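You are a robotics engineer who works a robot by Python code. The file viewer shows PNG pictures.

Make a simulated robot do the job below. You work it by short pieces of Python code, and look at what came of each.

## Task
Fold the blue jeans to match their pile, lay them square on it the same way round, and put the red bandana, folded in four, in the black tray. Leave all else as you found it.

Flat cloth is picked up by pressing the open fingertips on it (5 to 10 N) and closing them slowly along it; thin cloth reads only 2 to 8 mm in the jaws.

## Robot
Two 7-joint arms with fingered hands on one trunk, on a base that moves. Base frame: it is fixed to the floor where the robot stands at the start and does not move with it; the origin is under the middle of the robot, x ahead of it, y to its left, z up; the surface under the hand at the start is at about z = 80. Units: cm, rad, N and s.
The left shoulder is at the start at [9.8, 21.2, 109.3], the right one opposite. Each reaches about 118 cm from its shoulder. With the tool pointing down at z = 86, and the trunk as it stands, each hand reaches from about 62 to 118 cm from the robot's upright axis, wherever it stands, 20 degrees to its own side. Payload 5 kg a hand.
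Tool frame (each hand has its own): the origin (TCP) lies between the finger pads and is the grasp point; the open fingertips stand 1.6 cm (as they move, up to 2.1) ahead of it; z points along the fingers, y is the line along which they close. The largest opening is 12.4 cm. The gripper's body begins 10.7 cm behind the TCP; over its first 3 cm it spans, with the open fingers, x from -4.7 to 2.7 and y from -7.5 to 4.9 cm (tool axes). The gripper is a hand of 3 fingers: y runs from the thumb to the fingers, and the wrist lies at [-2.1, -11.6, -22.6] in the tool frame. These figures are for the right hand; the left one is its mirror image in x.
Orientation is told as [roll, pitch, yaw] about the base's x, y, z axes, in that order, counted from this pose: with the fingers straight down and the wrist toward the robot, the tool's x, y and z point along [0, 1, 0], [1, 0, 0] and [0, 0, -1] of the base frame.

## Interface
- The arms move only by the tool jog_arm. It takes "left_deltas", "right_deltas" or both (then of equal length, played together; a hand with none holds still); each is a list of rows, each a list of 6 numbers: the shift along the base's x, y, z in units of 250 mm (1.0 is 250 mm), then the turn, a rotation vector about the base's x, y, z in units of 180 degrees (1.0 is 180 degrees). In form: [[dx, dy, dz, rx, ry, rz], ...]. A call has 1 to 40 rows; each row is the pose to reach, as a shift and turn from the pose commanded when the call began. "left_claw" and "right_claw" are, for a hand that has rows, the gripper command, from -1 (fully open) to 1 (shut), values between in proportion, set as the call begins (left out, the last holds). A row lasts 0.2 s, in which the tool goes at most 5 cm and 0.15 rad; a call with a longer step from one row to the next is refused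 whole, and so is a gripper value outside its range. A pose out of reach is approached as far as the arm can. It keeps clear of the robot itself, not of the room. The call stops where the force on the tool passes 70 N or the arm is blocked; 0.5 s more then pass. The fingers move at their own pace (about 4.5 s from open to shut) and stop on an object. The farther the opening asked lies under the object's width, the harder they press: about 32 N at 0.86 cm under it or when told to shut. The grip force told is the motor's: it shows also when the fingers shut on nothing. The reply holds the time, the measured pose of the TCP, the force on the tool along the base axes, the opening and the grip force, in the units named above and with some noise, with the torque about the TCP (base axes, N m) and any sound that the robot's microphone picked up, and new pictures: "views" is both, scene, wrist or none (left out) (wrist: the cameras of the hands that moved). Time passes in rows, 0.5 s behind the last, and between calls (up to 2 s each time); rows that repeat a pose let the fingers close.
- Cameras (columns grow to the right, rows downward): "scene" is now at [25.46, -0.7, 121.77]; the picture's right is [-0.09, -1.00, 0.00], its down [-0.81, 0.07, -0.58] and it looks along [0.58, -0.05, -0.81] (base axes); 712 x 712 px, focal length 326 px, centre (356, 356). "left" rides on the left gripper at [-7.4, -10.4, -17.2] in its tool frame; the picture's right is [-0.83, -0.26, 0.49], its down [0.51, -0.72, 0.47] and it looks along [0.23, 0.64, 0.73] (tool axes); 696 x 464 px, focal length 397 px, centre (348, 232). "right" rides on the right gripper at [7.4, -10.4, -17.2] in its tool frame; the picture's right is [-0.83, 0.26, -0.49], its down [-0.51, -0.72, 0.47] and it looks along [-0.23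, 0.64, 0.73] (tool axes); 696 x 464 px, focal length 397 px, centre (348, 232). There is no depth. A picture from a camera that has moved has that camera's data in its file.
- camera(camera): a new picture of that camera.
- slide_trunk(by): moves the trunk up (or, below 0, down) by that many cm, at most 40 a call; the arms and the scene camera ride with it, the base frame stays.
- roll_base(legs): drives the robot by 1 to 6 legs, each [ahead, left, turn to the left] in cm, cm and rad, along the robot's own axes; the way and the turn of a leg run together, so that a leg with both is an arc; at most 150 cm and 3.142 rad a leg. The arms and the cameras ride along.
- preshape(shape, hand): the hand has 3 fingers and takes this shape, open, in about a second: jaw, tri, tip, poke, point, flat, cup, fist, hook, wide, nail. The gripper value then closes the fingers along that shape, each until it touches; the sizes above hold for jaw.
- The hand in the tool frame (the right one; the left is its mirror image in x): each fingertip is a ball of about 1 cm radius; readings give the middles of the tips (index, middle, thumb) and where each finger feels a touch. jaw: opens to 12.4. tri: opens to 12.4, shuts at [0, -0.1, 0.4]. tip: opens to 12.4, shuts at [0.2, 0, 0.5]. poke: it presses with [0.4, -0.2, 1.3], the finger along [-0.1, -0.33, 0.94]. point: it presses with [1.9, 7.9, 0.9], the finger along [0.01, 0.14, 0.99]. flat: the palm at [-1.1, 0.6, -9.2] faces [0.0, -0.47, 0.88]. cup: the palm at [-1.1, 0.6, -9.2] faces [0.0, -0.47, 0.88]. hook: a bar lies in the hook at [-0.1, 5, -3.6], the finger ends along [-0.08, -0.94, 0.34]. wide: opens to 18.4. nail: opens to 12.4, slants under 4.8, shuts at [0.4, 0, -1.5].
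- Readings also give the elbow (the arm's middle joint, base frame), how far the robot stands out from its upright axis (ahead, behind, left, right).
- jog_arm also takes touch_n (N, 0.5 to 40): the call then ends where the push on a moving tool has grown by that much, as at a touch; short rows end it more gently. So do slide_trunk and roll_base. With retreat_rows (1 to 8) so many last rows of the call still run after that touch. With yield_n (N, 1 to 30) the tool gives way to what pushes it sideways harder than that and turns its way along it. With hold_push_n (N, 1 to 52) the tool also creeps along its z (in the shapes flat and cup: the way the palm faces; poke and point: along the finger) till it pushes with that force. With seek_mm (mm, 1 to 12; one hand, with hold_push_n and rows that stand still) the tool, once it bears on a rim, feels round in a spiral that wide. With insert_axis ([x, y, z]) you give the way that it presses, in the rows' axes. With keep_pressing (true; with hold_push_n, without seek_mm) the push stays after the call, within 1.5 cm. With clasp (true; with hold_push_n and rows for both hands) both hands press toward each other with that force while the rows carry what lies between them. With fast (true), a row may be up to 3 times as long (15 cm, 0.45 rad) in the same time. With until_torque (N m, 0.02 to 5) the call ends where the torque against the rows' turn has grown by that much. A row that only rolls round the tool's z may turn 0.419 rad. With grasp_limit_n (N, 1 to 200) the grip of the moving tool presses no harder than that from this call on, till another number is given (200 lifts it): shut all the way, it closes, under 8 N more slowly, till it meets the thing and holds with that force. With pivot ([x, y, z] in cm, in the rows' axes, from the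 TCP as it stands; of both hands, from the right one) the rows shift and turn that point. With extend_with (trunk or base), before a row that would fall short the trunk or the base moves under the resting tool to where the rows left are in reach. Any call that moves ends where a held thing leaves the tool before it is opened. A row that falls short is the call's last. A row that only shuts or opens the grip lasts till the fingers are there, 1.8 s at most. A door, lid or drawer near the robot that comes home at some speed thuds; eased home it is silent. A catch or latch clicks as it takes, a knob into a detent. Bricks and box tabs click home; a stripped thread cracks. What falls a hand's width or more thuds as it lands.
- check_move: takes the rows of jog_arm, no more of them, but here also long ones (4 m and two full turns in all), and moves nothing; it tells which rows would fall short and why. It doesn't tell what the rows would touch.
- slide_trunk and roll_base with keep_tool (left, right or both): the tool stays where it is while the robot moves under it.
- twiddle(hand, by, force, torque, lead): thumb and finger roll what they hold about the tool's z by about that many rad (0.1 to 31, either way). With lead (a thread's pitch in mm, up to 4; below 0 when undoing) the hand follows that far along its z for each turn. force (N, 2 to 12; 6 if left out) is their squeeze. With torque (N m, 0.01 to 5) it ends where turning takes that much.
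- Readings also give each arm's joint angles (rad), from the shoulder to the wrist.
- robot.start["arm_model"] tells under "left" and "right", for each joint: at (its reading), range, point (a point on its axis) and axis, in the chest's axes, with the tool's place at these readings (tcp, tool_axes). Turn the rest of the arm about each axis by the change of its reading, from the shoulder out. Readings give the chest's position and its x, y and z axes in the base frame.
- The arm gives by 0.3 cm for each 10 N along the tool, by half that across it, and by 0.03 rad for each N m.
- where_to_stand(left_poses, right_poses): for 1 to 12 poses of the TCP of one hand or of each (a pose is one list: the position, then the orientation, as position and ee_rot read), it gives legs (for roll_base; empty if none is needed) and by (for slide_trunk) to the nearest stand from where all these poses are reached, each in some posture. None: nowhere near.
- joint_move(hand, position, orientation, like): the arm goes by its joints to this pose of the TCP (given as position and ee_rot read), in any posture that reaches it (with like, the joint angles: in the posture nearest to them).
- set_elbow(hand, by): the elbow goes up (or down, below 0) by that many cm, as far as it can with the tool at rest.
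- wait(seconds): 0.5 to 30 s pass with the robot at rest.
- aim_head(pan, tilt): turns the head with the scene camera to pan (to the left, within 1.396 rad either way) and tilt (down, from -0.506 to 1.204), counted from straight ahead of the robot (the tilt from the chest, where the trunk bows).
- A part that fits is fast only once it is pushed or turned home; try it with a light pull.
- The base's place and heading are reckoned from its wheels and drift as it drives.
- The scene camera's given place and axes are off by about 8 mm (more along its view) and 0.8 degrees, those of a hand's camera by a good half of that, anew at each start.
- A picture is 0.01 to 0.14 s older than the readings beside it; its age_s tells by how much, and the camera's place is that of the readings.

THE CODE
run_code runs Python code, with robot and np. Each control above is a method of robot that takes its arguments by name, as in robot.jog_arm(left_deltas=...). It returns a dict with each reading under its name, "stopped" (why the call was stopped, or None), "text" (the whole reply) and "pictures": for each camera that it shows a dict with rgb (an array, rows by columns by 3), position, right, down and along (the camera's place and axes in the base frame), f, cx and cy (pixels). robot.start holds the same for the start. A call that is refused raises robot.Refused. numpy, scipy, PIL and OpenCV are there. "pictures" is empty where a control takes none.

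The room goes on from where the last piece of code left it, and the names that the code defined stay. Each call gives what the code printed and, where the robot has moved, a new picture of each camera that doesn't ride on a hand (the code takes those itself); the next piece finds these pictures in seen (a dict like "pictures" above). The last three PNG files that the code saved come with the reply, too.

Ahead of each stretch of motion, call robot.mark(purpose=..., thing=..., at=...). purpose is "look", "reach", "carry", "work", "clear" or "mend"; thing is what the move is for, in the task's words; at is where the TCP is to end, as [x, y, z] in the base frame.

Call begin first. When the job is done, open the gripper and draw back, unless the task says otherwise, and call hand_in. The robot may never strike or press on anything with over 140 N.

Request:
begin()

```text
The code runs in /workdir/runs/start0.
clock: 0.0
left_position: [66.58, 20.84, 102.88]
left_ee_rot: [-0.003, 0.003, 0.0]
left_wrist_force: [0.0, 0.0, 0.0]
left_torque: [0.0, 0.0, 0.0]
left_opening: 12.38
left_gripper_force: 0.0
left_shape: jaw
left_fingertips: [[-0.92, 7.11, 0.4], [1.59, 7.1, 0.46], [0.04, -7.19, 0.18]]
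left_joint angles: [2.049, 0.997, -0.991, 2.203, 1.18, -1.705, 1.059]
left_elbow: [38.3, 59.72, 107.09]
right_position: [60.43, -33.39, 94.85]
right_ee_rot: [-0.005, 0.002, -0.006]
right_wrist_force: [0.0, 0.0, 0.0]
right_torque: [0.0, 0.0, 0.0]
right_opening: 12.38
right_gripper_force: 0.1
right_shape: jaw
right_fingertips: [[0.92, 7.08, 0.44], [-1.59, 7.21, 0.48], [-0.05, -7.22, 0.2]]
right_joint angles: [0.469, 2.133, 0.115, 2.346, 1.295, -0.773, 1.164]
right_elbow: [17.31, -61.41, 134.29]
trunk travel left (down, up): [-28.2, 28.1]
robot x, y, heading: [-0.06, 0.37, -0.005]
stands out: [76.0, 30.0, 69.0, 71.0]
chest position: [8.14, -0.0, 110.48]
chest axes: [[0.8109, 0.0, -0.5852], [-0.0001, 1.0, 0.0], [0.5852, 0.0, 0.8109]]
head pan, tilt: [-0.089, 0.948]
at 0 s; pictures: scene
```

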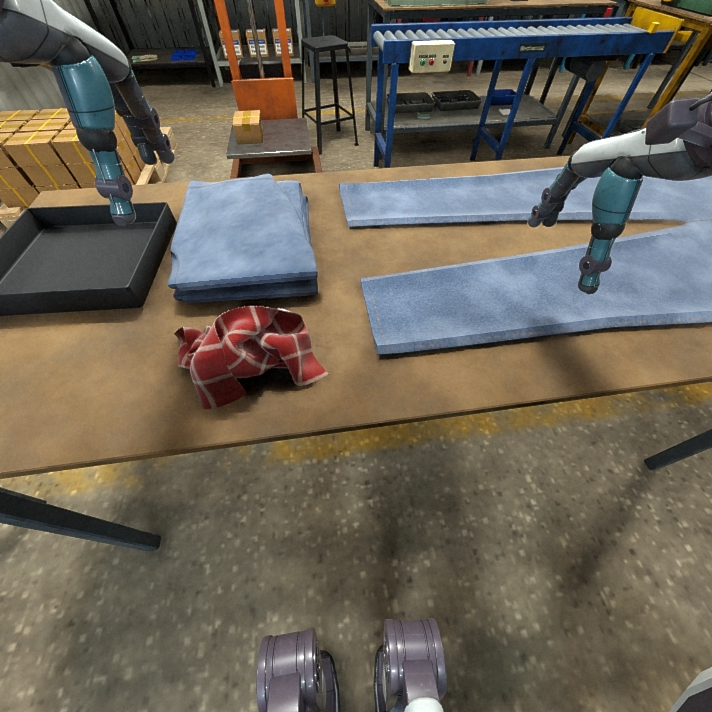

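```python
import pprint
from PIL import Image
print({k:v for k,v in robot.start.items() if k not in('pictures','text','arm_model')})
pprint.pprint(robot.start['arm_model'])
P={}
for c in ['scene','left','right']:
    r=robot.camera(camera=c)
    p=r['pictures'][c]; P[c]=p
    print(c,{k:v for k,v in p.items() if k!='rgb'})
    im=Image.fromarray(p['rgb']); 
    if c=='scene': im=im.resize((1424,1424),Image.LANCZOS)
    im.save(c+'.png')
```

```text
{'stopped': None, 'clock': 0.0, 'left_position': [66.58, 20.84, 102.88], 'left_ee_rot': [-0.003, 0.003, 0.0], 'left_wrist_force': [0.0, 0.0, 0.0], 'left_torque': [0.0, 0.0, 0.0], 'left_opening': 12.38, 'left_gripper_force': 0.0, 'left_shape': 'jaw', 'left_fingertips': [[-0.92, 7.11, 0.4], [1.59, 7.1, 0.46], [0.04, -7.19, 0.18]], 'left_joint angles': [2.049, 0.997, -0.991, 2.203, 1.18, -1.705, 1.059], 'left_elbow': [38.3, 59.72, 107.09], 'right_position': [60.43, -33.39, 94.85], 'right_ee_rot': [-0.005, 0.002, -0.006], 'right_wrist_force': [0.0, 0.0, 0.0], 'right_torque': [0.0, 0.0, 0.0], 'right_opening': 12.38, 'right_gripper_force': 0.1, 'right_shape': 'jaw', 'right_fingertips': [[0.92, 7.08, 0.44], [-1.59, 7.21, 0.48], [-0.05, -7.22, 0.2]], 'right_joint angles': [0.469, 2.133, 0.115, 2.346, 1.295, -0.773, 1.164], 'right_elbow': [17.31, -61.41, 134.29], 'trunk travel left (down, up)': [-28.2, 28.1], 'robot x, y, heading': [-0.06, 0.37, -0.005], 'stands out': [76.0, 30.0, 69.0, 71.0], 'chest position': [8.14, -0.0, 110.48], 'chest axes': [[0.8109, 0.0, -0.5852], [-0.0001, 1.0, 0.0], [0.5852, 0.0, 0.8109]], 'head pan, tilt': [-0.089, 0.948]}
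{'left': {'at': [2.04902,
                 0.99571,
                 -0.99205,
                 2.20295,
                 1.17949,
                 -1.70606,
                 1.06011],
          'axis': [[0.0, -1.0, 0.0],
                   [-0.4602, 0.0, 0.8878],
                   [-0.4829, -0.8391, -0.2503],
                   [0.7928, -0.2975, -0.532],
                   [-0.0148, 0.8632, -0.5047],
                   [-0.2609, -0.4905, -0.8314],
                   [-0.9544, 0.002, 0.2984]],
          'point': [[2.0, 12.79, 0.0],
                    [2.0, 21.17, 0.0],
                    [8.93, 33.22, 3.59],
                    [26.44, 59.68, 14.88],
                    [28.83, 48.95, 24.45],
                    [29.28, 23.03, 39.61],
                    [34.53, 23.02, 37.97]],
          'range': [[-1.15192, 2.96706],
                    [-0.40143, 2.56563],
                    [-2.56563, 2.56563],
                    [0.03491, 2.51327],
                    [-2.86234, 2.86234],
                    [-2.00713, 2.00713],
                    [-3.00197, 3.00197]],
          'slides': [False, False, False, False, False, False, False],
          'tcp': [51.82, 20.84, 28.03],
          'tool_axes': [[0.0012, 1.0, -0.0026],
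                        [0.8127, 0.0005, 0.5827],
                        [0.5827, -0.0028, -0.8127]]},
 'right': {'at': [0.47019,
                  2.13332,
                  0.11502,
                  2.34642,
                  1.29486,
                  -0.77283,
                  1.16466],
           'axis': [[0.0, -1.0, 0.0],
                    [-0.8915, 0.0, -0.453],
                    [-0.2416, -0.846, 0.4754],
                    [-0.483, 0.5297, 0.6972],
                    [0.77, 0.636, 0.0502],
                    [0.2694, -0.3955, 0.8781],
                    [0.9551, -0.0073, -0.2963]],
           'point': [[2.0, -12.8, 0.0],
                     [2.0, -21.17, 0.0],
                     [-1.47, -33.31, 6.82],
                     [-6.54, -61.42, 24.67],
                     [5.84, -54.45, 27.95],
                     [28.97, -35.35, 29.45],
                     [34.22, -35.39, 27.82]],
           'range': [[-1.15192, 2.96706],
                     [-0.40143, 2.56563],
                     [-2.56563, 2.56563],
                     [0.03491, 2.51327],
                     [-2.86234, 2.86234],
                     [-2.00713, 2.00713],
                     [-3.00197, 3.00197]],
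           'slides': [False, False, False, False, False, False, False],
           'tcp': [51.55, -33.4, 17.92],
           'tool_axes': [[0.0071, 1.0, -0.0017],
                         [0.8114, -0.0048, 0.5844],
                         [0.5844, -0.0055, -0.8114]]}}
scene {'position': array([ 25.46,  -0.7 , 121.77]), 'right': array([-0.089, -0.996,  0.   ]), 'down': array([-0.8085,  0.0723, -0.5841]), 'along': array([ 0.5818, -0.052 , -0.8117]), 'f': 326.2, 'cx': 356.0, 'cy': 356.0, 'age_s': 0.043}
left {'position': array([ 56.23,  13.47, 120.12]), 'right': array([-0.2622, -0.8319, -0.4892]), 'down': array([-0.7229,  0.5051, -0.4714]), 'along': array([ 0.6392,  0.2301, -0.7338]), 'f': 396.9, 'cx': 348.0, 'cy': 232.0, 'age_s': 0.028}
right {'position': array([ 50.05, -25.83, 112.05]), 'right': array([ 0.2579, -0.8284,  0.4972]), 'down': array([-0.7238, -0.5065, -0.4686]), 'along': array([ 0.6399, -0.239 , -0.7302]), 'f': 396.9, 'cx': 348.0, 'cy': 232.0, 'age_s': 0.049}
at 0 s; pictures: scene.png, left.png, right.png
```

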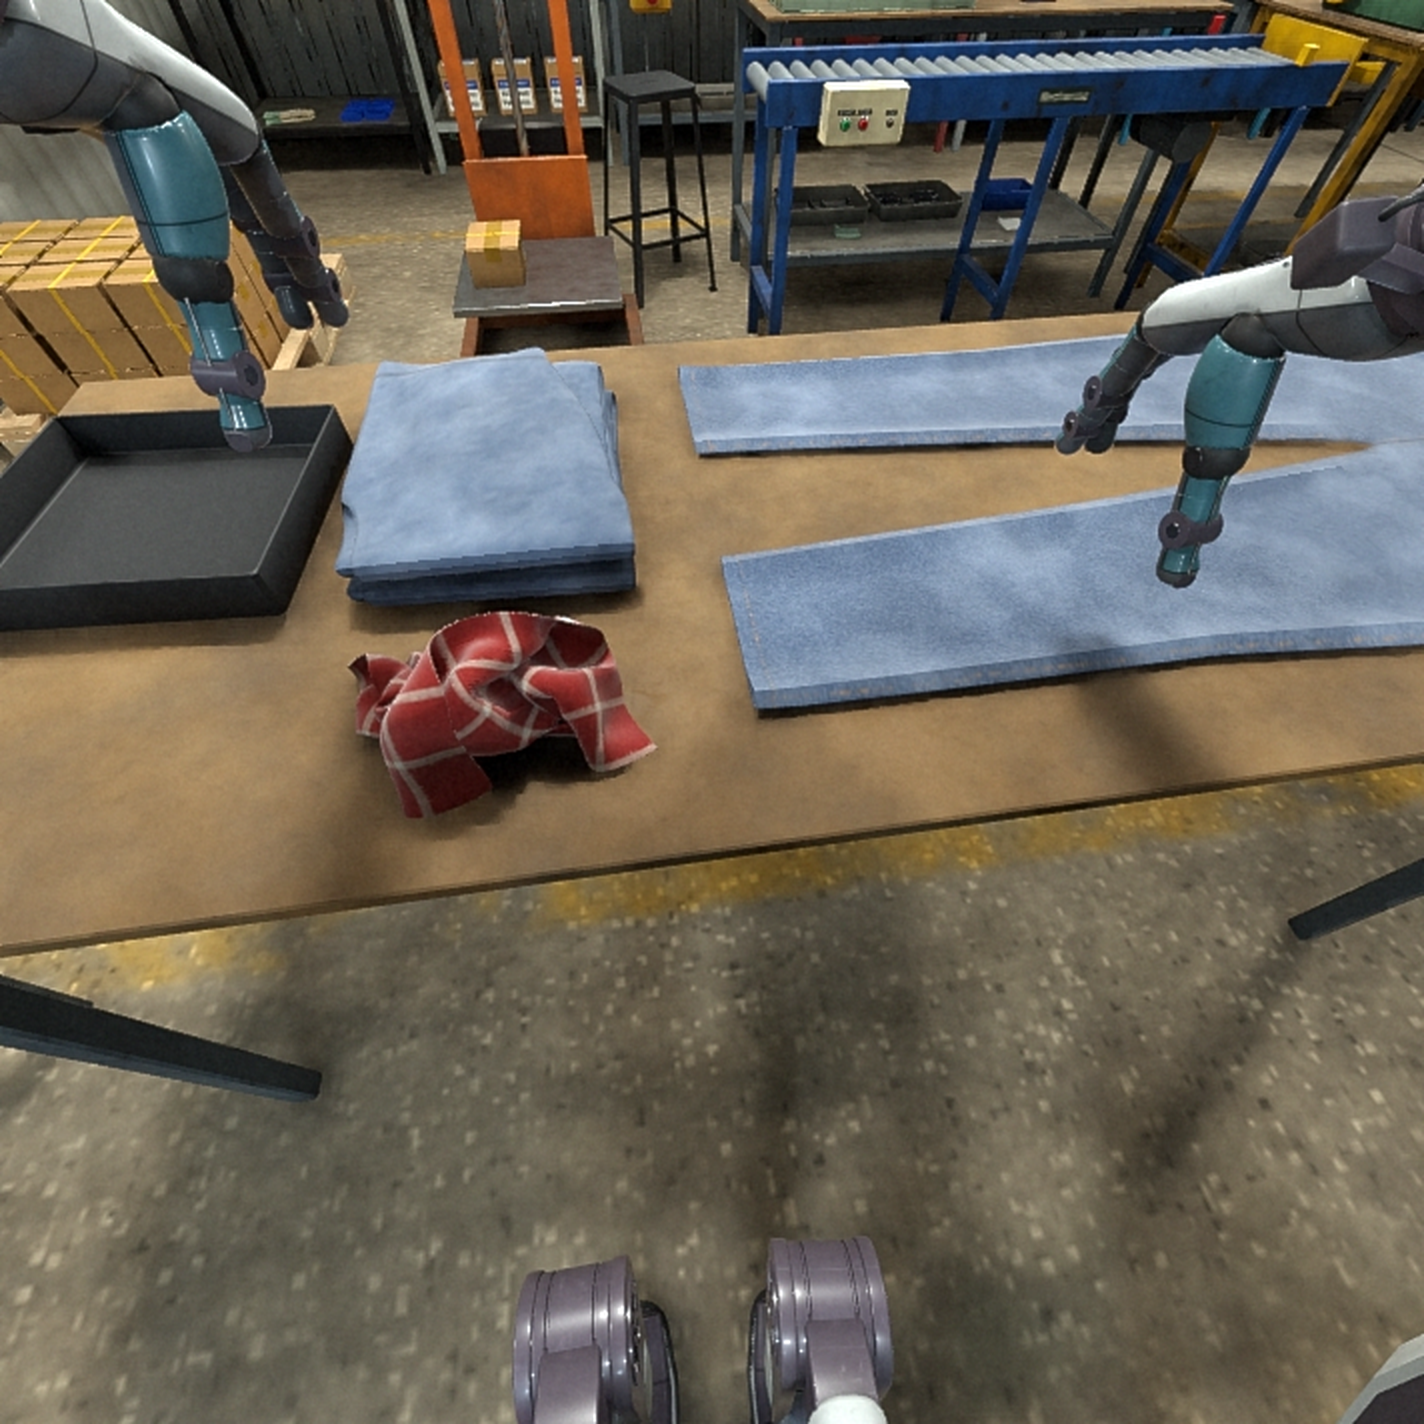

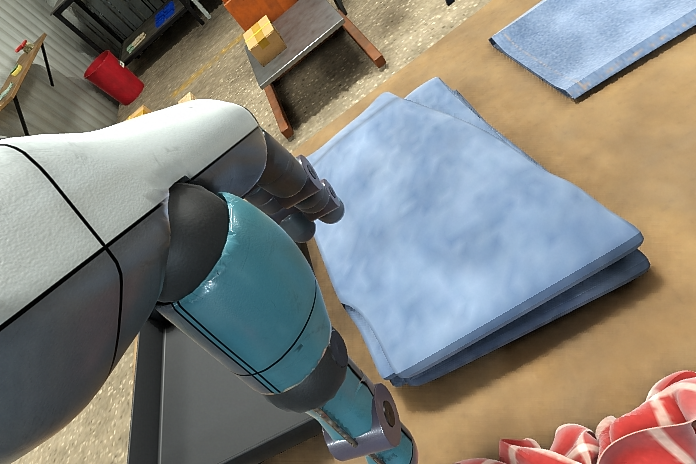

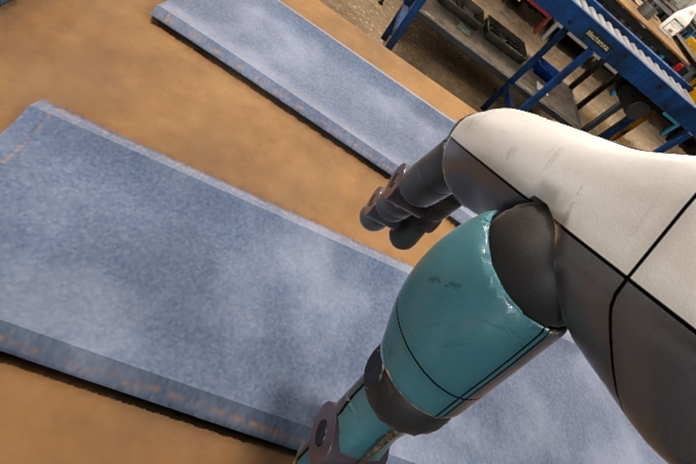

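```python
import cv2
from PIL import Image, ImageDraw
def ray(p,u,v):
    d=np.array(p['along'])+np.array(p['right'])*(u-p['cx'])/p['f']+np.array(p['down'])*(v-p['cy'])/p['f']
    return np.array(p['position'],float),d
def at(p,u,v,z=80):
    o,d=ray(p,u,v); return o+d*(z-o[2])/d[2]
def proj(p,X):
    X=np.asarray(X,float)-p['position']
    w=X@p['along']
    return np.stack([p['cx']+p['f']*(X@p['right'])/w,p['cy']+p['f']*(X@p['down'])/w],-1)
def tri(obs):
    A=np.zeros((3,3));b=np.zeros(3)
    for p,u,v in obs:
        o,d=ray(p,u,v); d=d/np.linalg.norm(d); M=np.eye(3)-np.outer(d,d); A+=M;b+=M@o
    X=np.linalg.solve(A,b)
    return X,[np.round(proj(p,X)-[u,v],1) for p,u,v in obs]
def ortho(p,xr=(35,125),yr=(-115,65),z=80,s=8,name=None,grid=10):
    xs=np.arange(xr[1],xr[0],-1/s); ys=np.arange(yr[1],yr[0],-1/s)
    Y,X=np.meshgrid(ys,xs)
    W=np.stack([X,Y,np.full_like(X,z)],-1)
    uv=proj(p,W).astype(np.float32)
    im=cv2.remap(np.ascontiguousarray(p['rgb']),uv[...,0],uv[...,1],cv2.INTER_CUBIC)
    im[((W-p['position'])@p['along'])<=0]=0
    if name:
        I=Image.fromarray(im);d=ImageDraw.Draw(I,'RGBA')
        for x in range(int(np.ceil(xr[0]/grid)*grid),int(xr[1])+1,grid):
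            d.line([(0,(xr[1]-x)*s),(I.width,(xr[1]-x)*s)],fill=(255,255,0,70));d.text((2,(xr[1]-x)*s),str(x),fill=(255,255,0,255))
        for y in range(int(np.ceil(yr[0]/grid)*grid),int(yr[1])+1,grid):
            d.line([((yr[1]-y)*s,0),((yr[1]-y)*s,I.height)],fill=(255,255,0,70));d.text(((yr[1]-y)*s+2,2),str(y),fill=(255,255,0,255))
        I.save(name)
    return im
def crop(p,box,k,name):
    Image.fromarray(p['rgb']).crop(box).resize((int((box[2]-box[0])*k),int((box[3]-box[1])*k)),Image.LANCZOS).save(name)
S0=P['scene']
ortho(S0,name='o0.png')
robot.mark(purpose='look',thing='blue jeans',at=[60.4,-33.4,94.9])
r=robot.aim_head(pan=-0.75,tilt=0.75)
S1=r['pictures']['scene']
ortho(S1,name='o1.png',yr=(-135,45))
crop(S0,(150,160,350,320),6,'pile.png')
print(r['text'])
```

```text
clock: 1.4
left_position: [66.58, 20.84, 102.88]
left_ee_rot: [-0.003, 0.003, 0.0]
left_wrist_force: [0.0, 0.0, -0.1]
left_torque: [0.0, -0.01, 0.0]
left_opening: 12.38
left_gripper_force: 0.0
left_shape: jaw
left_fingertips: [[-0.92, 7.11, 0.4], [1.59, 7.1, 0.46], [0.04, -7.19, 0.18]]
left_joint angles: [2.049, 0.995, -0.991, 2.203, 1.18, -1.705, 1.059]
left_elbow: [38.3, 59.72, 107.09]
right_position: [60.43, -33.39, 94.85]
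right_ee_rot: [-0.005, 0.002, -0.006]
right_wrist_force: [0.0, 0.1, 0.0]
right_torque: [-0.01, 0.0, 0.0]
right_opening: 12.38
right_gripper_force: 0.1
right_shape: jaw
right_fingertips: [[0.92, 7.08, 0.44], [-1.59, 7.21, 0.48], [-0.05, -7.22, 0.2]]
right_joint angles: [0.469, 2.133, 0.115, 2.346, 1.295, -0.773, 1.164]
right_elbow: [17.31, -61.41, 134.29]
trunk travel left (down, up): [-28.2, 28.1]
robot x, y, heading: [-0.06, 0.37, -0.005]
stands out: [76.0, 30.0, 69.0, 71.0]
chest position: [8.13, -0.0, 110.48]
chest axes: [[0.8109, 0.0, -0.5852], [-0.0001, 1.0, 0.0], [0.5852, 0.0, 0.8109]]
head pan, tilt: [-0.747, 0.75]
at 1 s; pictures: scene, o0.png, o1.png, pile.png
```

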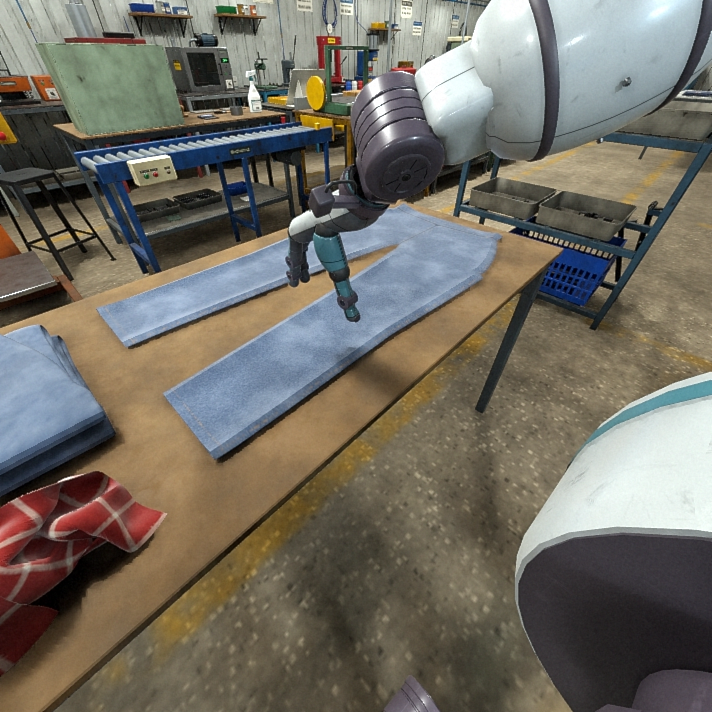

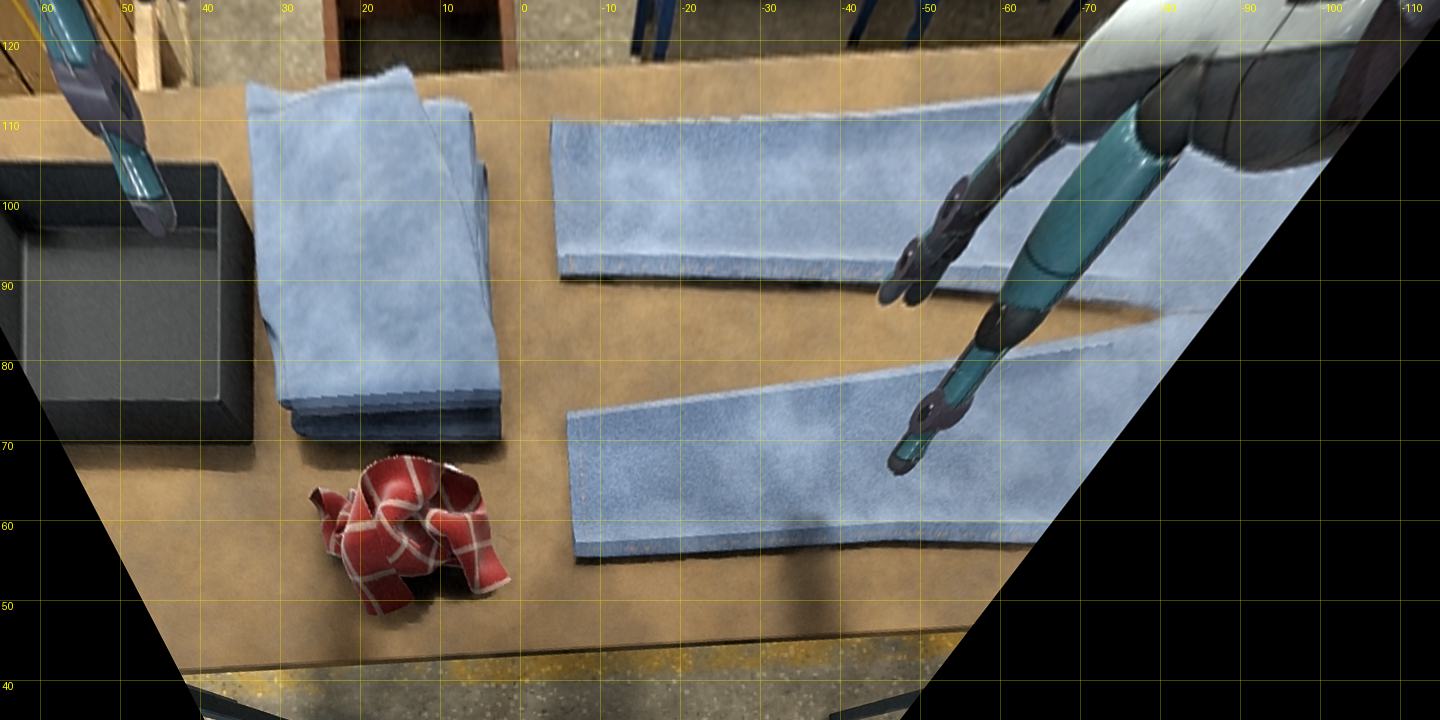

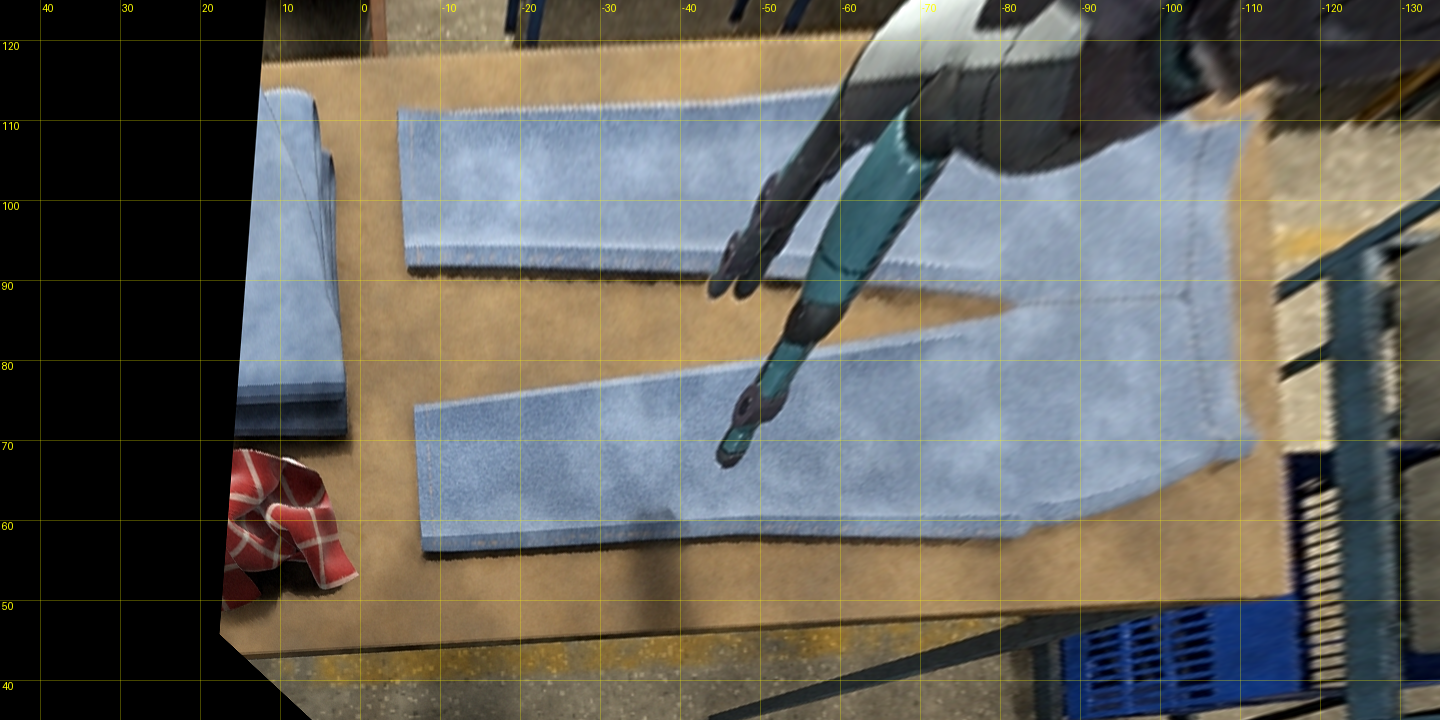

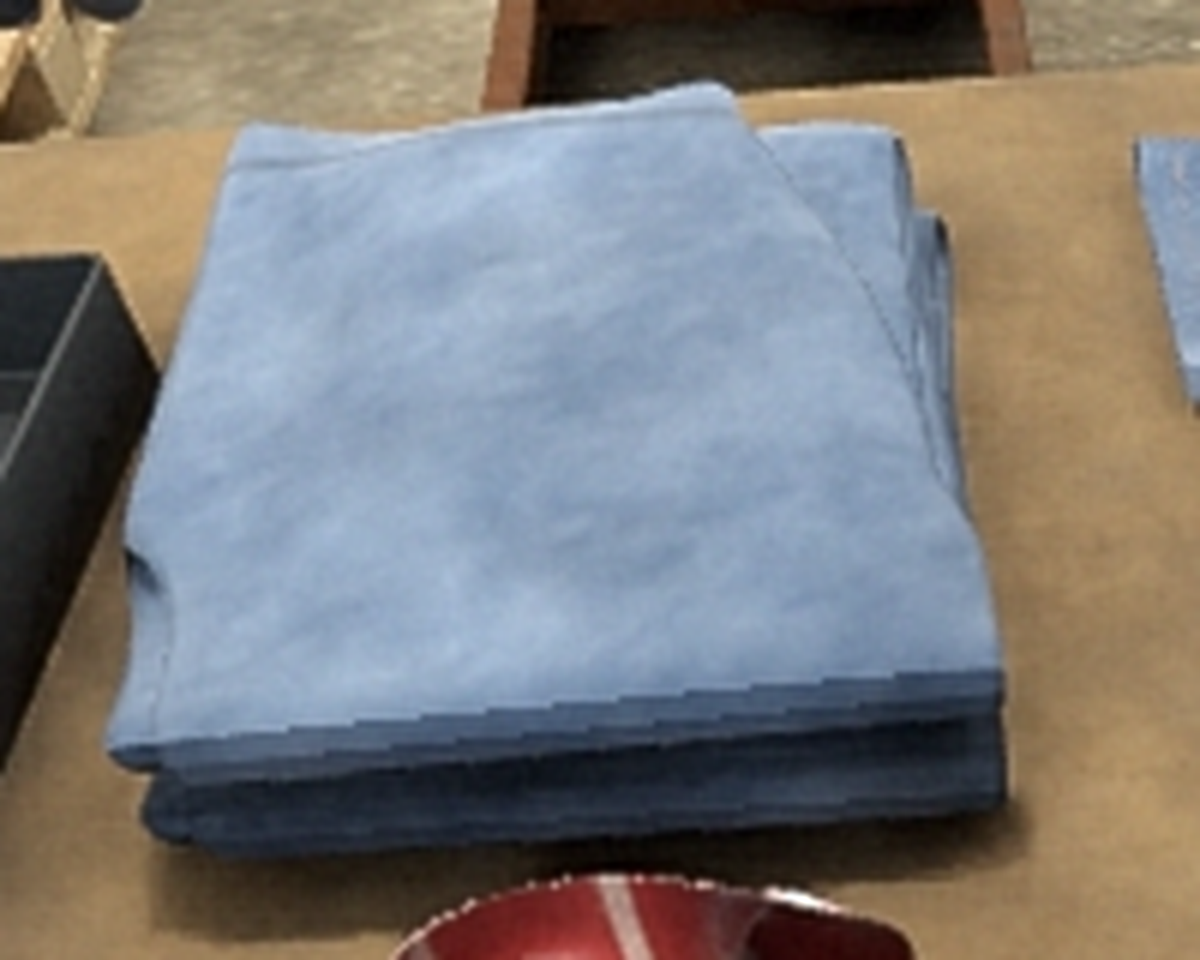

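```python
def avg(c,n=8):
    ps=[robot.camera(camera=c)['pictures'][c] for i in range(n)]
    p=dict(ps[-1]); p['rgb']=np.mean([q['rgb'].astype(float) for q in ps],0).round().astype(np.uint8); return p
S1=avg('scene'); L0=avg('left'); R0=avg('right')
def gam(p,g=0.6):
    q=dict(p); q['rgb']=(255*(p['rgb']/255.)**g).astype(np.uint8); return q
crop(gam(S1,0.8),(0,310,140,510),7,'a.png')
crop(gam(L0,0.8),(300,60,670,400),4,'b.png')
crop(S1,(330,180,570,330),6,'c.png')
print(S1['position'])
```

```text
[ 24.23  -6.15 123.44]
at 1 s; pictures: a.png, b.png, c.png
```

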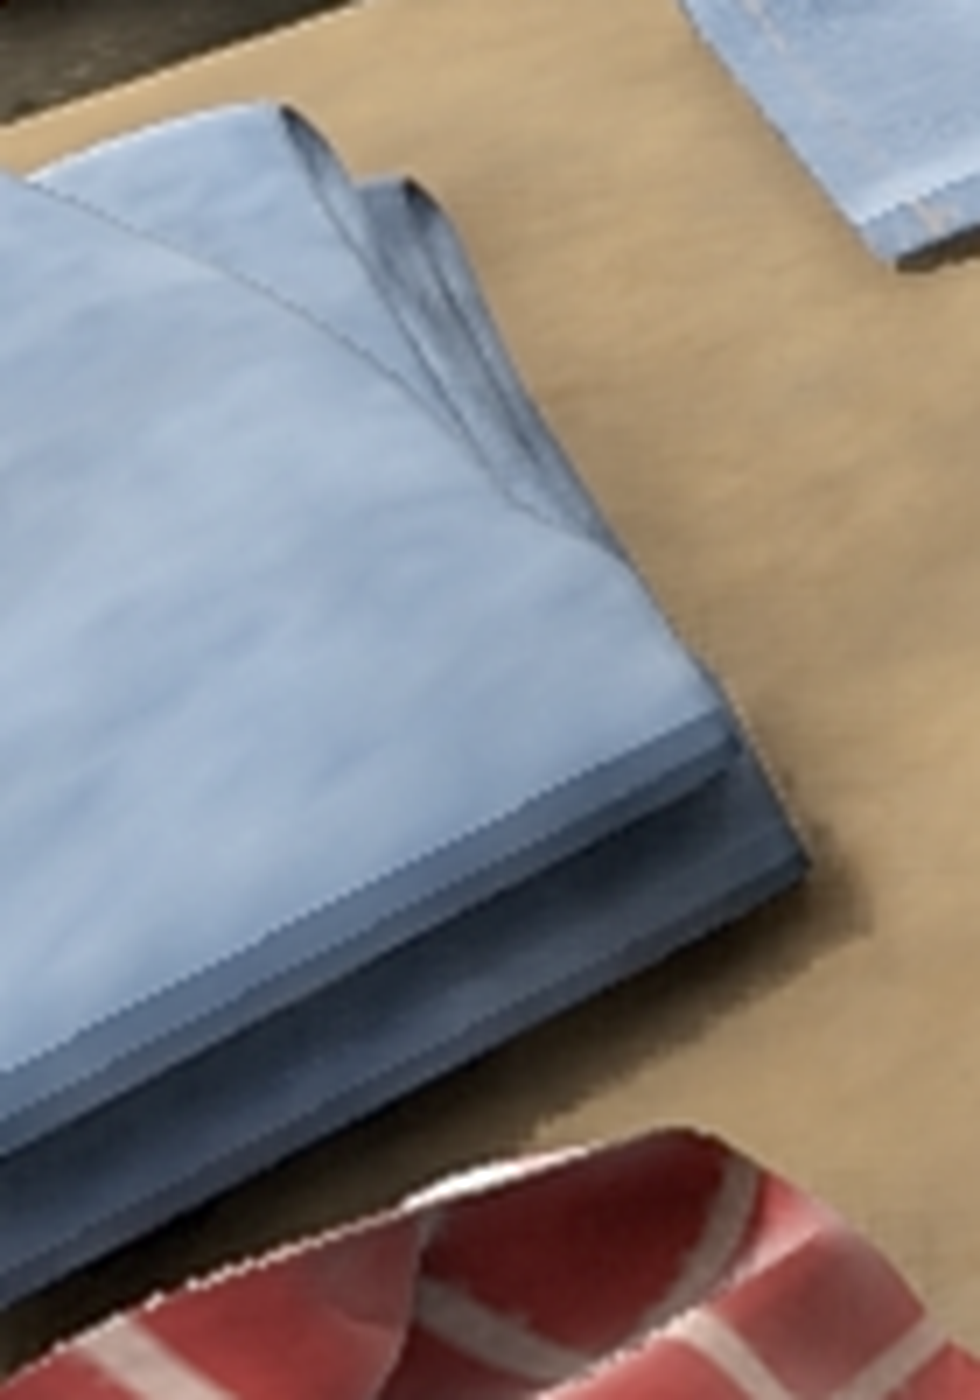

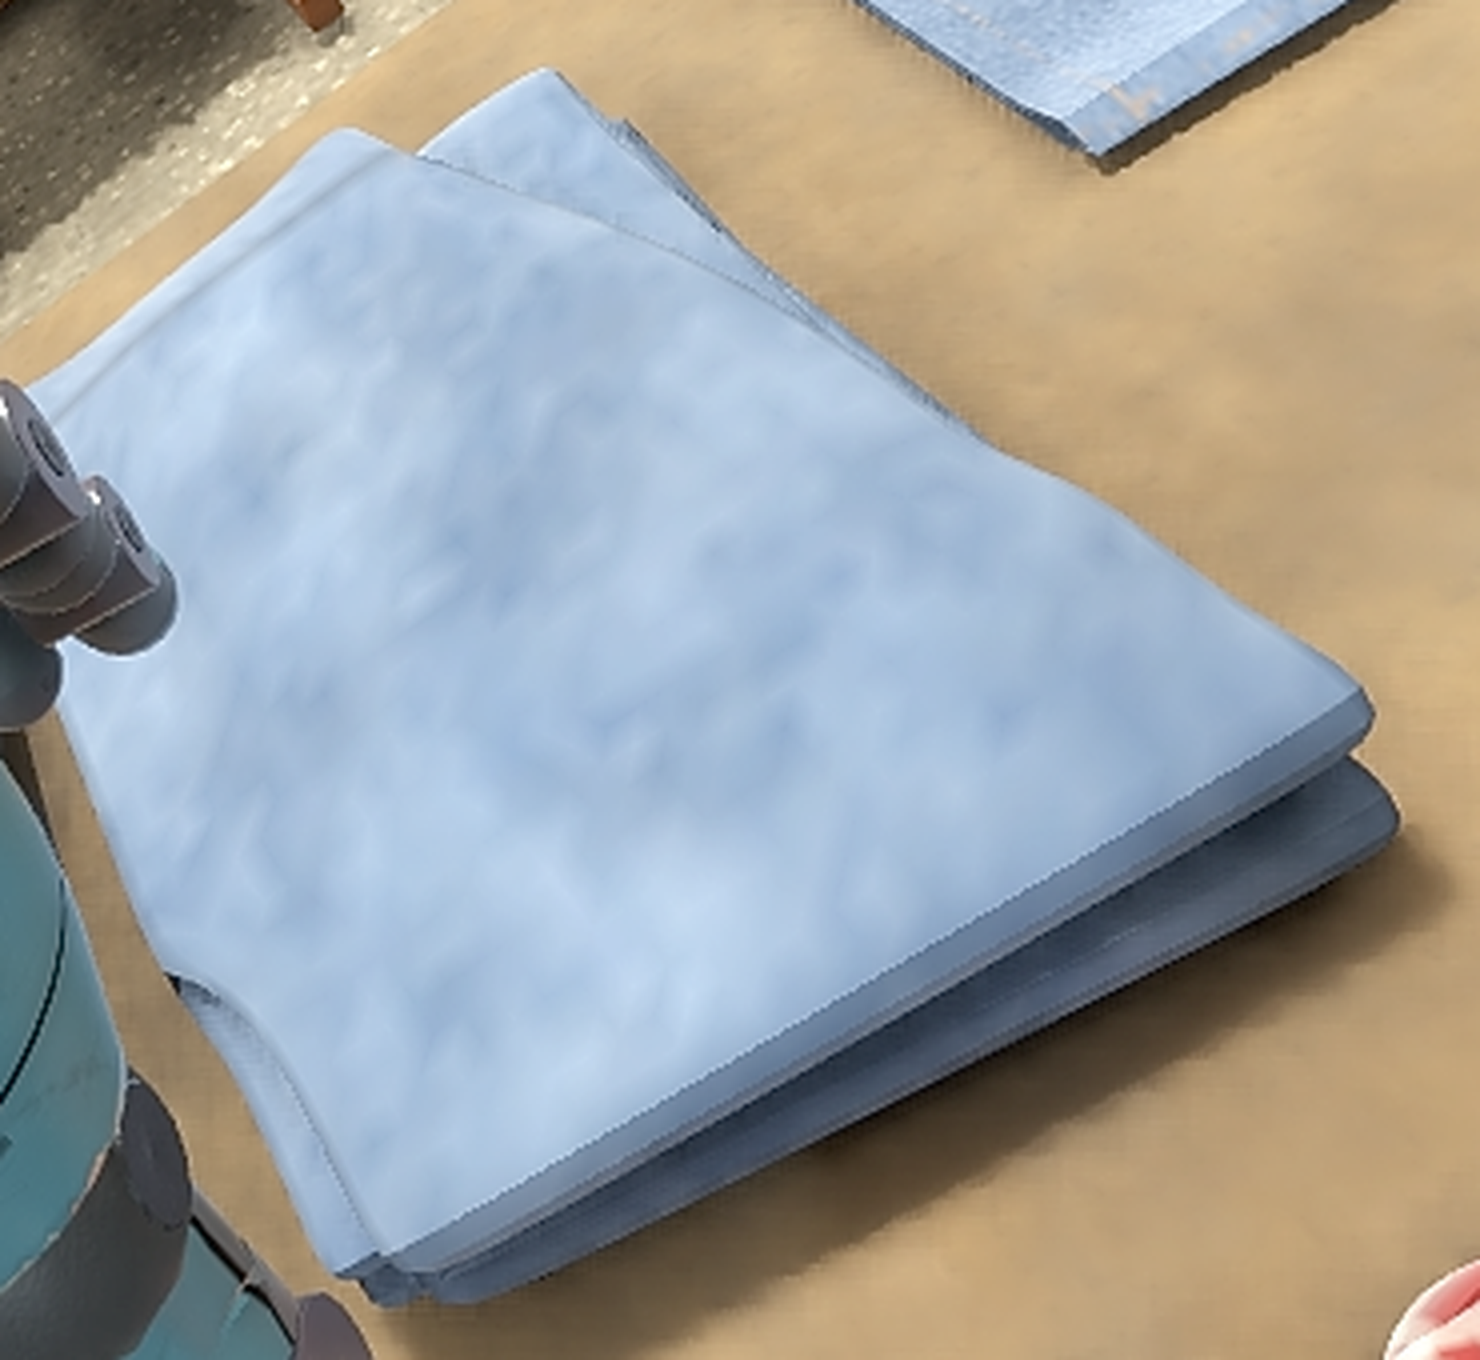

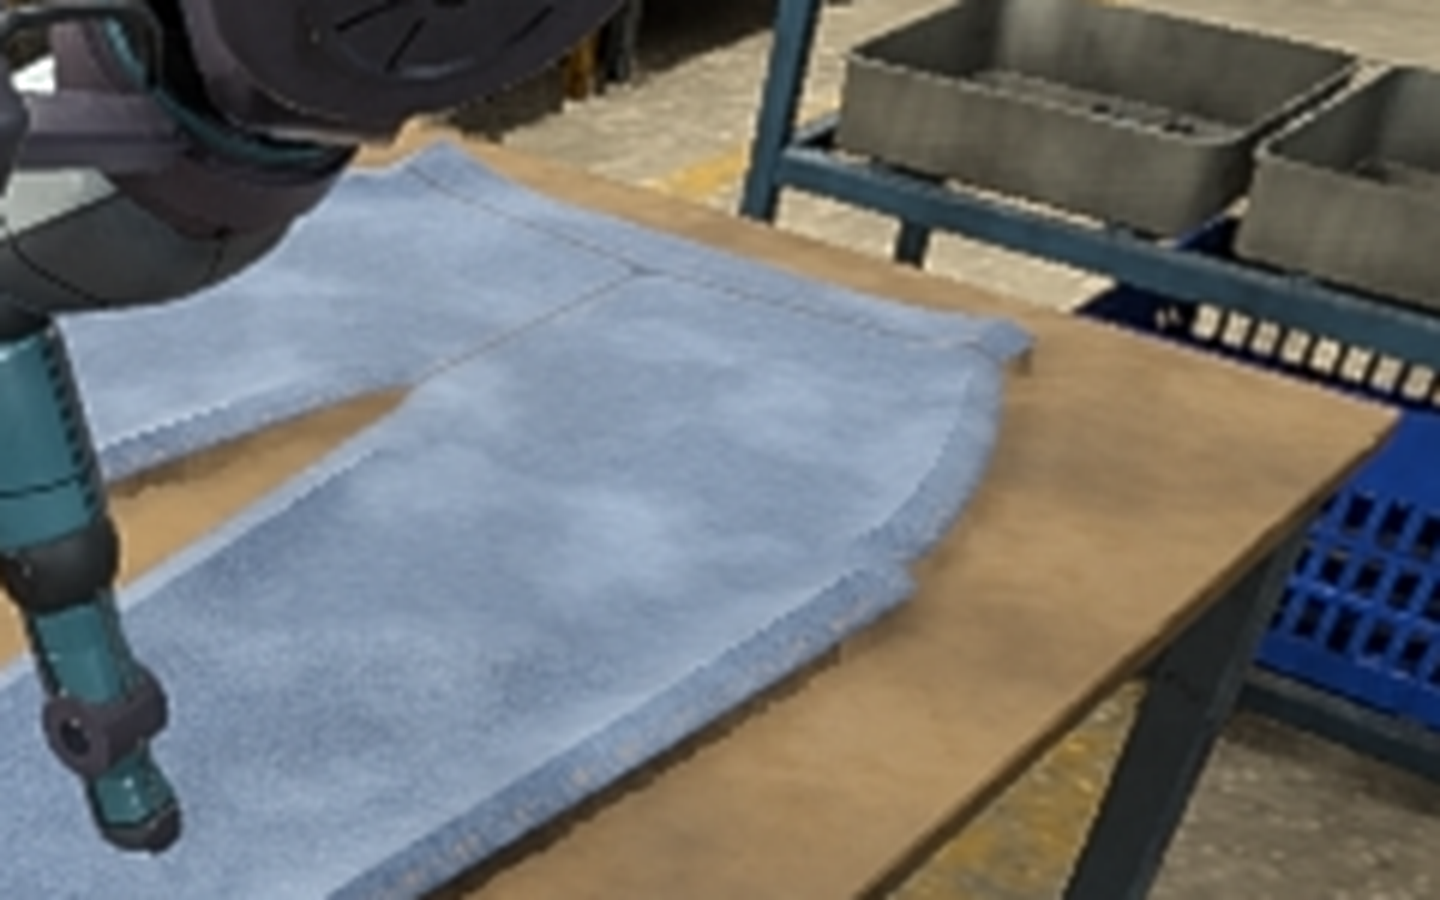

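```python
np.set_printoptions(precision=2,suppress=True)
for n,o in dict(
 nr_top=[(S0,316.7,272),(L0,639.5,232),(S1,103.1,410.7)],
 nr_low=[(S0,317.8,293),(L0,650,266),(S1,115.5,433)],
 waistR=[(S0,270,174.2),(L0,387.5,92)],
 farR=[(S0,299.5,182.5),(L0,438,77),(S1,40.7,325)],
 farR_low=[(S0,306.7,196.2),(L0,456.3,90),(S1,58.6,335.7)],
 nl=[(S0,168.3,284.7),(L0,383.7,378)],
 notch=[(S0,171,251.3),(L0,341.3,303.3)],
 hem=[(S0,349.5,226.5),(L0,574.5,98.8),(S1,127.6,348.3),(R0,152,18)],
 hem2=[(S0,361.5,279),(S1,164,395),(R0,38,101)],
 ).items(): print(n,*tri(o))
ortho(S0,xr=(55,120),yr=(-10,45),z=85.5,s=16,name='a.png',grid=5)
ortho(L0,xr=(55,120),yr=(-10,45),z=85.5,s=16,name='b.png',grid=5)
```

```text
nr_top [70.51  1.42 85.03] [array([ 3.6, -2.4]), array([-1.8,  1.5]), array([-2.7,  3.7])]
nr_low [68.79  1.65 81.73] [array([ 3.1, -2. ]), array([-2. ,  2.1]), array([-2. ,  2.7])]
waistR [104.82  11.91  85.41] [array([ 0.7, -0.9]), array([-0.4,  1.8])]
farR [103.39   5.01  84.04] [array([ 2.1, -1.3]), array([-0.6, -0. ]), array([-1.9,  2.4])]
farR_low [102.11   3.66  81.38] [array([ 2.1, -1.1]), array([-0.5, -0. ]), array([-1.9,  2.2])]
nl [69.07 26.27 84.97] [array([ 1.4, -0.3]), array([-1.6,  1.7])]
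notch [78.73 28.35 84.51] [array([ 1.1, -0.2]), array([-1.1,  1.2])]
hem [90.66 -5.71 79.94] [array([ 2.8, -0. ]), array([-2.5,  1.3]), array([0.3, 1.6]), array([-1.2, -4.4])]
hem2 [73.04 -6.44 80.09] [array([2.3, 0.2]), array([-0.5,  2.8]), array([ 0.7, -5.6])]
at 1 s; pictures: a.png, b.png
```

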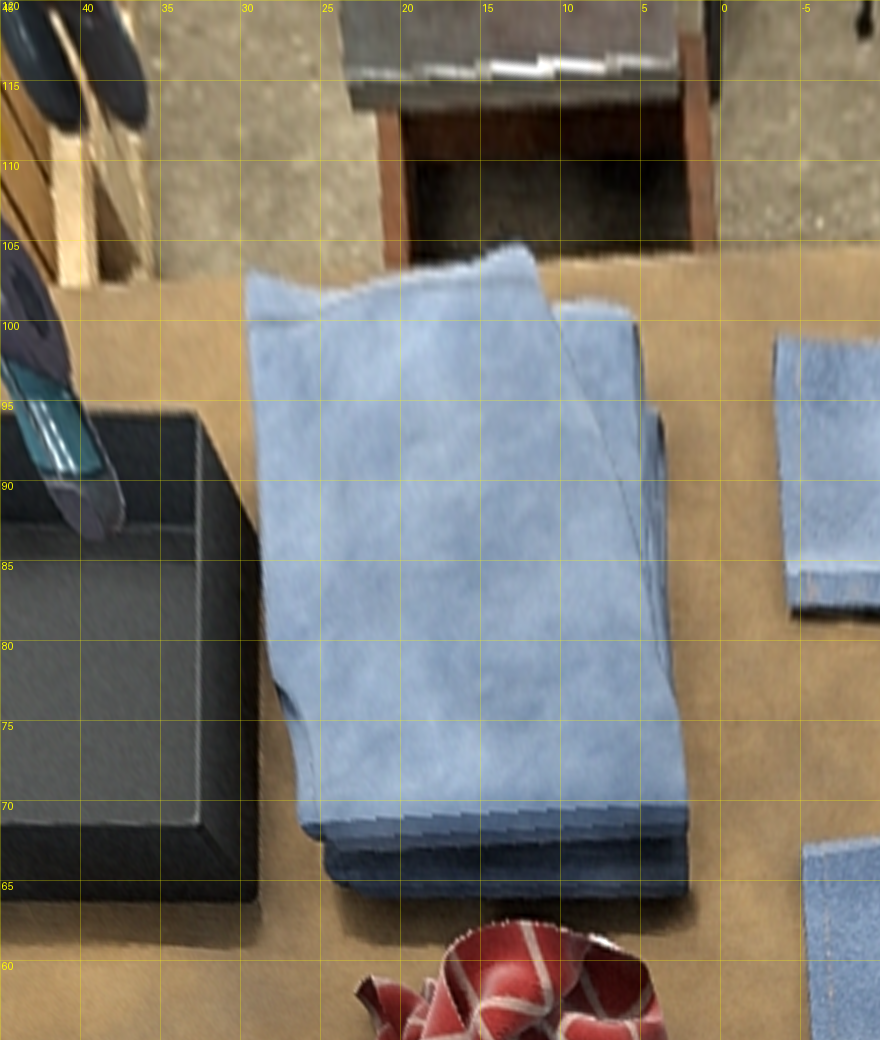

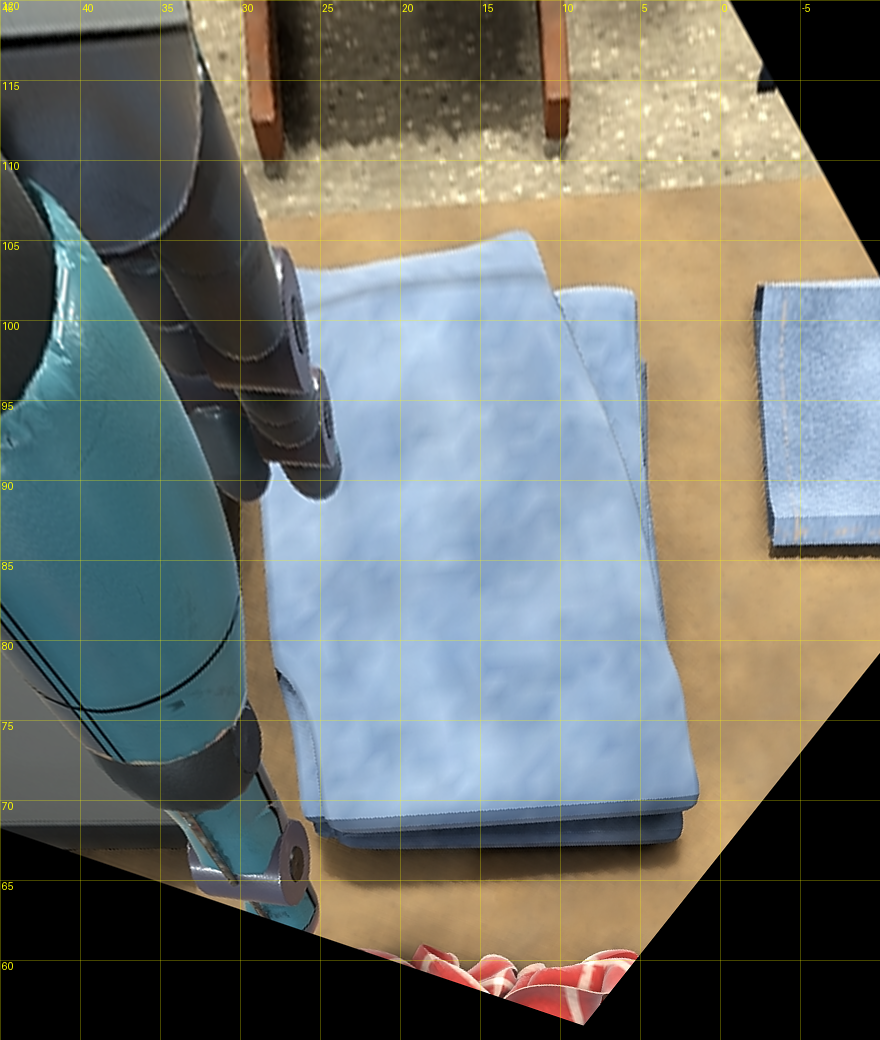

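```python
from scipy.spatial.transform import Rotation as Rot, Slerp
from scipy.optimize import least_squares
R0M=np.array([[0,1,0],[1,0,0],[0,0,-1.]]).T
def RM(e): return Rot.from_euler('xyz',e).as_matrix()@R0M
def EUL(R): return Rot.from_matrix(R@R0M.T).as_euler('xyz')
AM=robot.start['arm_model']
def fk(h,q):
    m=AM[h]; R=np.eye(3); t=np.zeros(3); pts=[]
    for a,p,q0,qi in zip(m['axis'],m['point'],m['at'],q):
        a=np.array(a);p=np.array(p)
        pts.append(R@p+t)
        Ri=Rot.from_rotvec(a/np.linalg.norm(a)*(qi-q0)).as_matrix()
        t=t+R@(p-Ri@p); R=R@Ri
    return R@np.array(m['tcp'])+t, R@np.array(m['tool_axes']).T, pts
print('legs',at(S0,158,543,0),at(S0,648,463,0),'knee',at(S0,290,632,30))
for u,v in [(0,476),(356,432),(711,380)]: print(at(S0,u,v-2))
for u,v in [(557,249),(50,711)]: print(at(S1,u,v-1))
th=0.057
Lp=[[59,-13,82,0,0,th],[82,-11,100,0,0,th],[107,-10,84,0,0,th]]
Rp=[[71,-104,82,0,0,th],[88,-103,98,0,0,th],[106,-102,84,0,0,th]]
print(robot.where_to_stand(left_poses=Lp,right_poses=Rp)['text'])
```

```text
legs [43.76 62.39  0.  ] [  54.22 -112.34    0.  ] knee [19.54 14.11 30.  ]
[41.24 42.63 80.  ]
[43.08 -2.27 80.  ]
[ 46.58 -56.21  80.  ]
[  52.15 -115.01   80.  ]
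[42.82 14.28 80.  ]
legs: [[15.0, -60.0, 0.0]]
by: -20.0
at 1 s; pictures: scene
```

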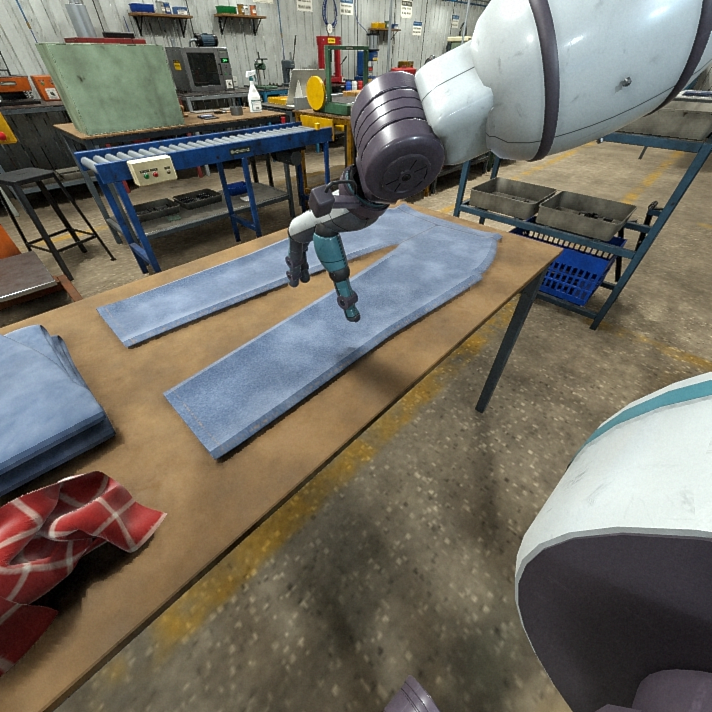

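```python
def Rz(a): return Rot.from_rotvec([0,0,a]).as_matrix()
CH0=(np.array(robot.start['chest position']),np.array(robot.start['chest axes']).T)
def chest_at(x,y,h,dz=0):
    return Rz(h)@(CH0[0]+[0,0,dz])+[x,y,0], Rz(h)@CH0[1]
def ik(h,ch,pos,R,q0,w=0.02):
    rg=np.array(AM[h]['range']); pc=ch[1].T@(np.array(pos)-ch[0]); Rc=ch[1].T@R
    def f(q):
        p,Rq,_=fk(h,q)
        return np.r_[p-pc,30*Rot.from_matrix(Rq@Rc.T).as_rotvec(),w*(q-q0)]
    s=least_squares(f,np.clip(q0,rg[:,0]+.031,rg[:,1]-.031),bounds=(rg[:,0]+.03,rg[:,1]-.03),max_nfev=60)
    return s.x,np.linalg.norm(s.fun[:6])
qL=np.array(AM['left']['at']);qR=np.array(AM['right']['at'])
print(CH0[1]@fk('left',qL)[0]+CH0[0])
for bx in (8,12,16):
  ch=chest_at(bx,-60,th)
  print('bx',bx)
  for h,Ps,q in (('left',Lp,qL),('right',Rp,qR)):
    for p in Ps:
        q,e=ik(h,ch,p[:3],RM(p[3:]),q); print(h,p[:3],q,round(e,2), (ch[1]@fk(h,q)[2][3]+ch[0]).round(0))
```

```text
[ 66.56  20.84 102.88]
bx 8
left [59, -13, 82] [ 1.76  1.77 -1.31  2.38  1.03 -0.9   0.83] 0.0 [  9.   9. 113.]
left [82, -11, 100] [ 2.11  1.26 -1.18  1.81  1.29 -1.32  0.54] 0.0 [ 32.   7. 109.]
left [107, -10, 84] [ 2.01  0.76 -1.25  1.    1.21 -1.02  0.24] 0.0 [ 51.  -6. 104.]
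right [71, -104, 82] [ 0.63  1.92 -0.35  2.19  1.1  -0.59  0.93] 0.0 [  25. -126.  125.]
right [88, -103, 98] [ 0.12  2.07  0.41  1.77  1.65 -0.77  0.54] 0.0 [  36. -121.  129.]
right [106, -102, 84] [-0.44  2.41  0.5   1.22  2.07 -0.47  0.25] 0.0 [  54. -109.  125.]
bx 12
left [59, -13, 82] [ 1.79  1.86 -1.37  2.45  1.03 -0.86  0.82] 0.0 [  9.   8. 114.]
left [82, -11, 100] [ 2.12  1.35 -1.2   1.91  1.31 -1.31  0.57] 0.0 [ 32.   8. 110.]
left [107, -10, 84] [ 1.99  0.87 -1.27  1.18  1.2  -1.03  0.33] 0.0 [ 52.  -2. 104.]
right [71, -104, 82] [ 0.82  1.95 -0.56  2.27  1.05 -0.58  0.96] 0.0 [  25. -126.  125.]
right [88, -103, 98] [ 0.31  2.11  0.19  1.88  1.67 -0.69  0.58] 0.0 [  36. -121.  132.]
right [106, -102, 84] [-0.36  2.34  0.48  1.38  1.88 -0.46  0.41] 0.0 [  55. -112.  126.]
bx 16
left [59, -13, 82] [ 1.69  1.96 -1.33  2.48  1.06 -0.77  0.79] 0.96 [  9.   6. 117.]
left [82, -11, 100] [ 2.05  1.42 -1.11  2.    1.33 -1.32  0.59] 0.0 [ 32.   9. 109.]
left [107, -10, 84] [ 1.93  0.95 -1.21  1.33  1.16 -1.07  0.39] 0.0 [ 52.   0. 103.]
right [71, -104, 82] [ 0.98  2.   -0.74  2.35  1.   -0.56  1.  ] 0.0 [  26. -125.  127.]
right [88, -103, 98] [ 0.43  1.98  0.16  1.97  1.57 -0.81  0.62] 0.0 [  37. -124.  128.]
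right [106, -102, 84] [-0.28  2.28  0.43  1.51  1.72 -0.45  0.55] 0.0 [  56. -114.  127.]
at 1 s; pictures: none, as the robot has not moved
```

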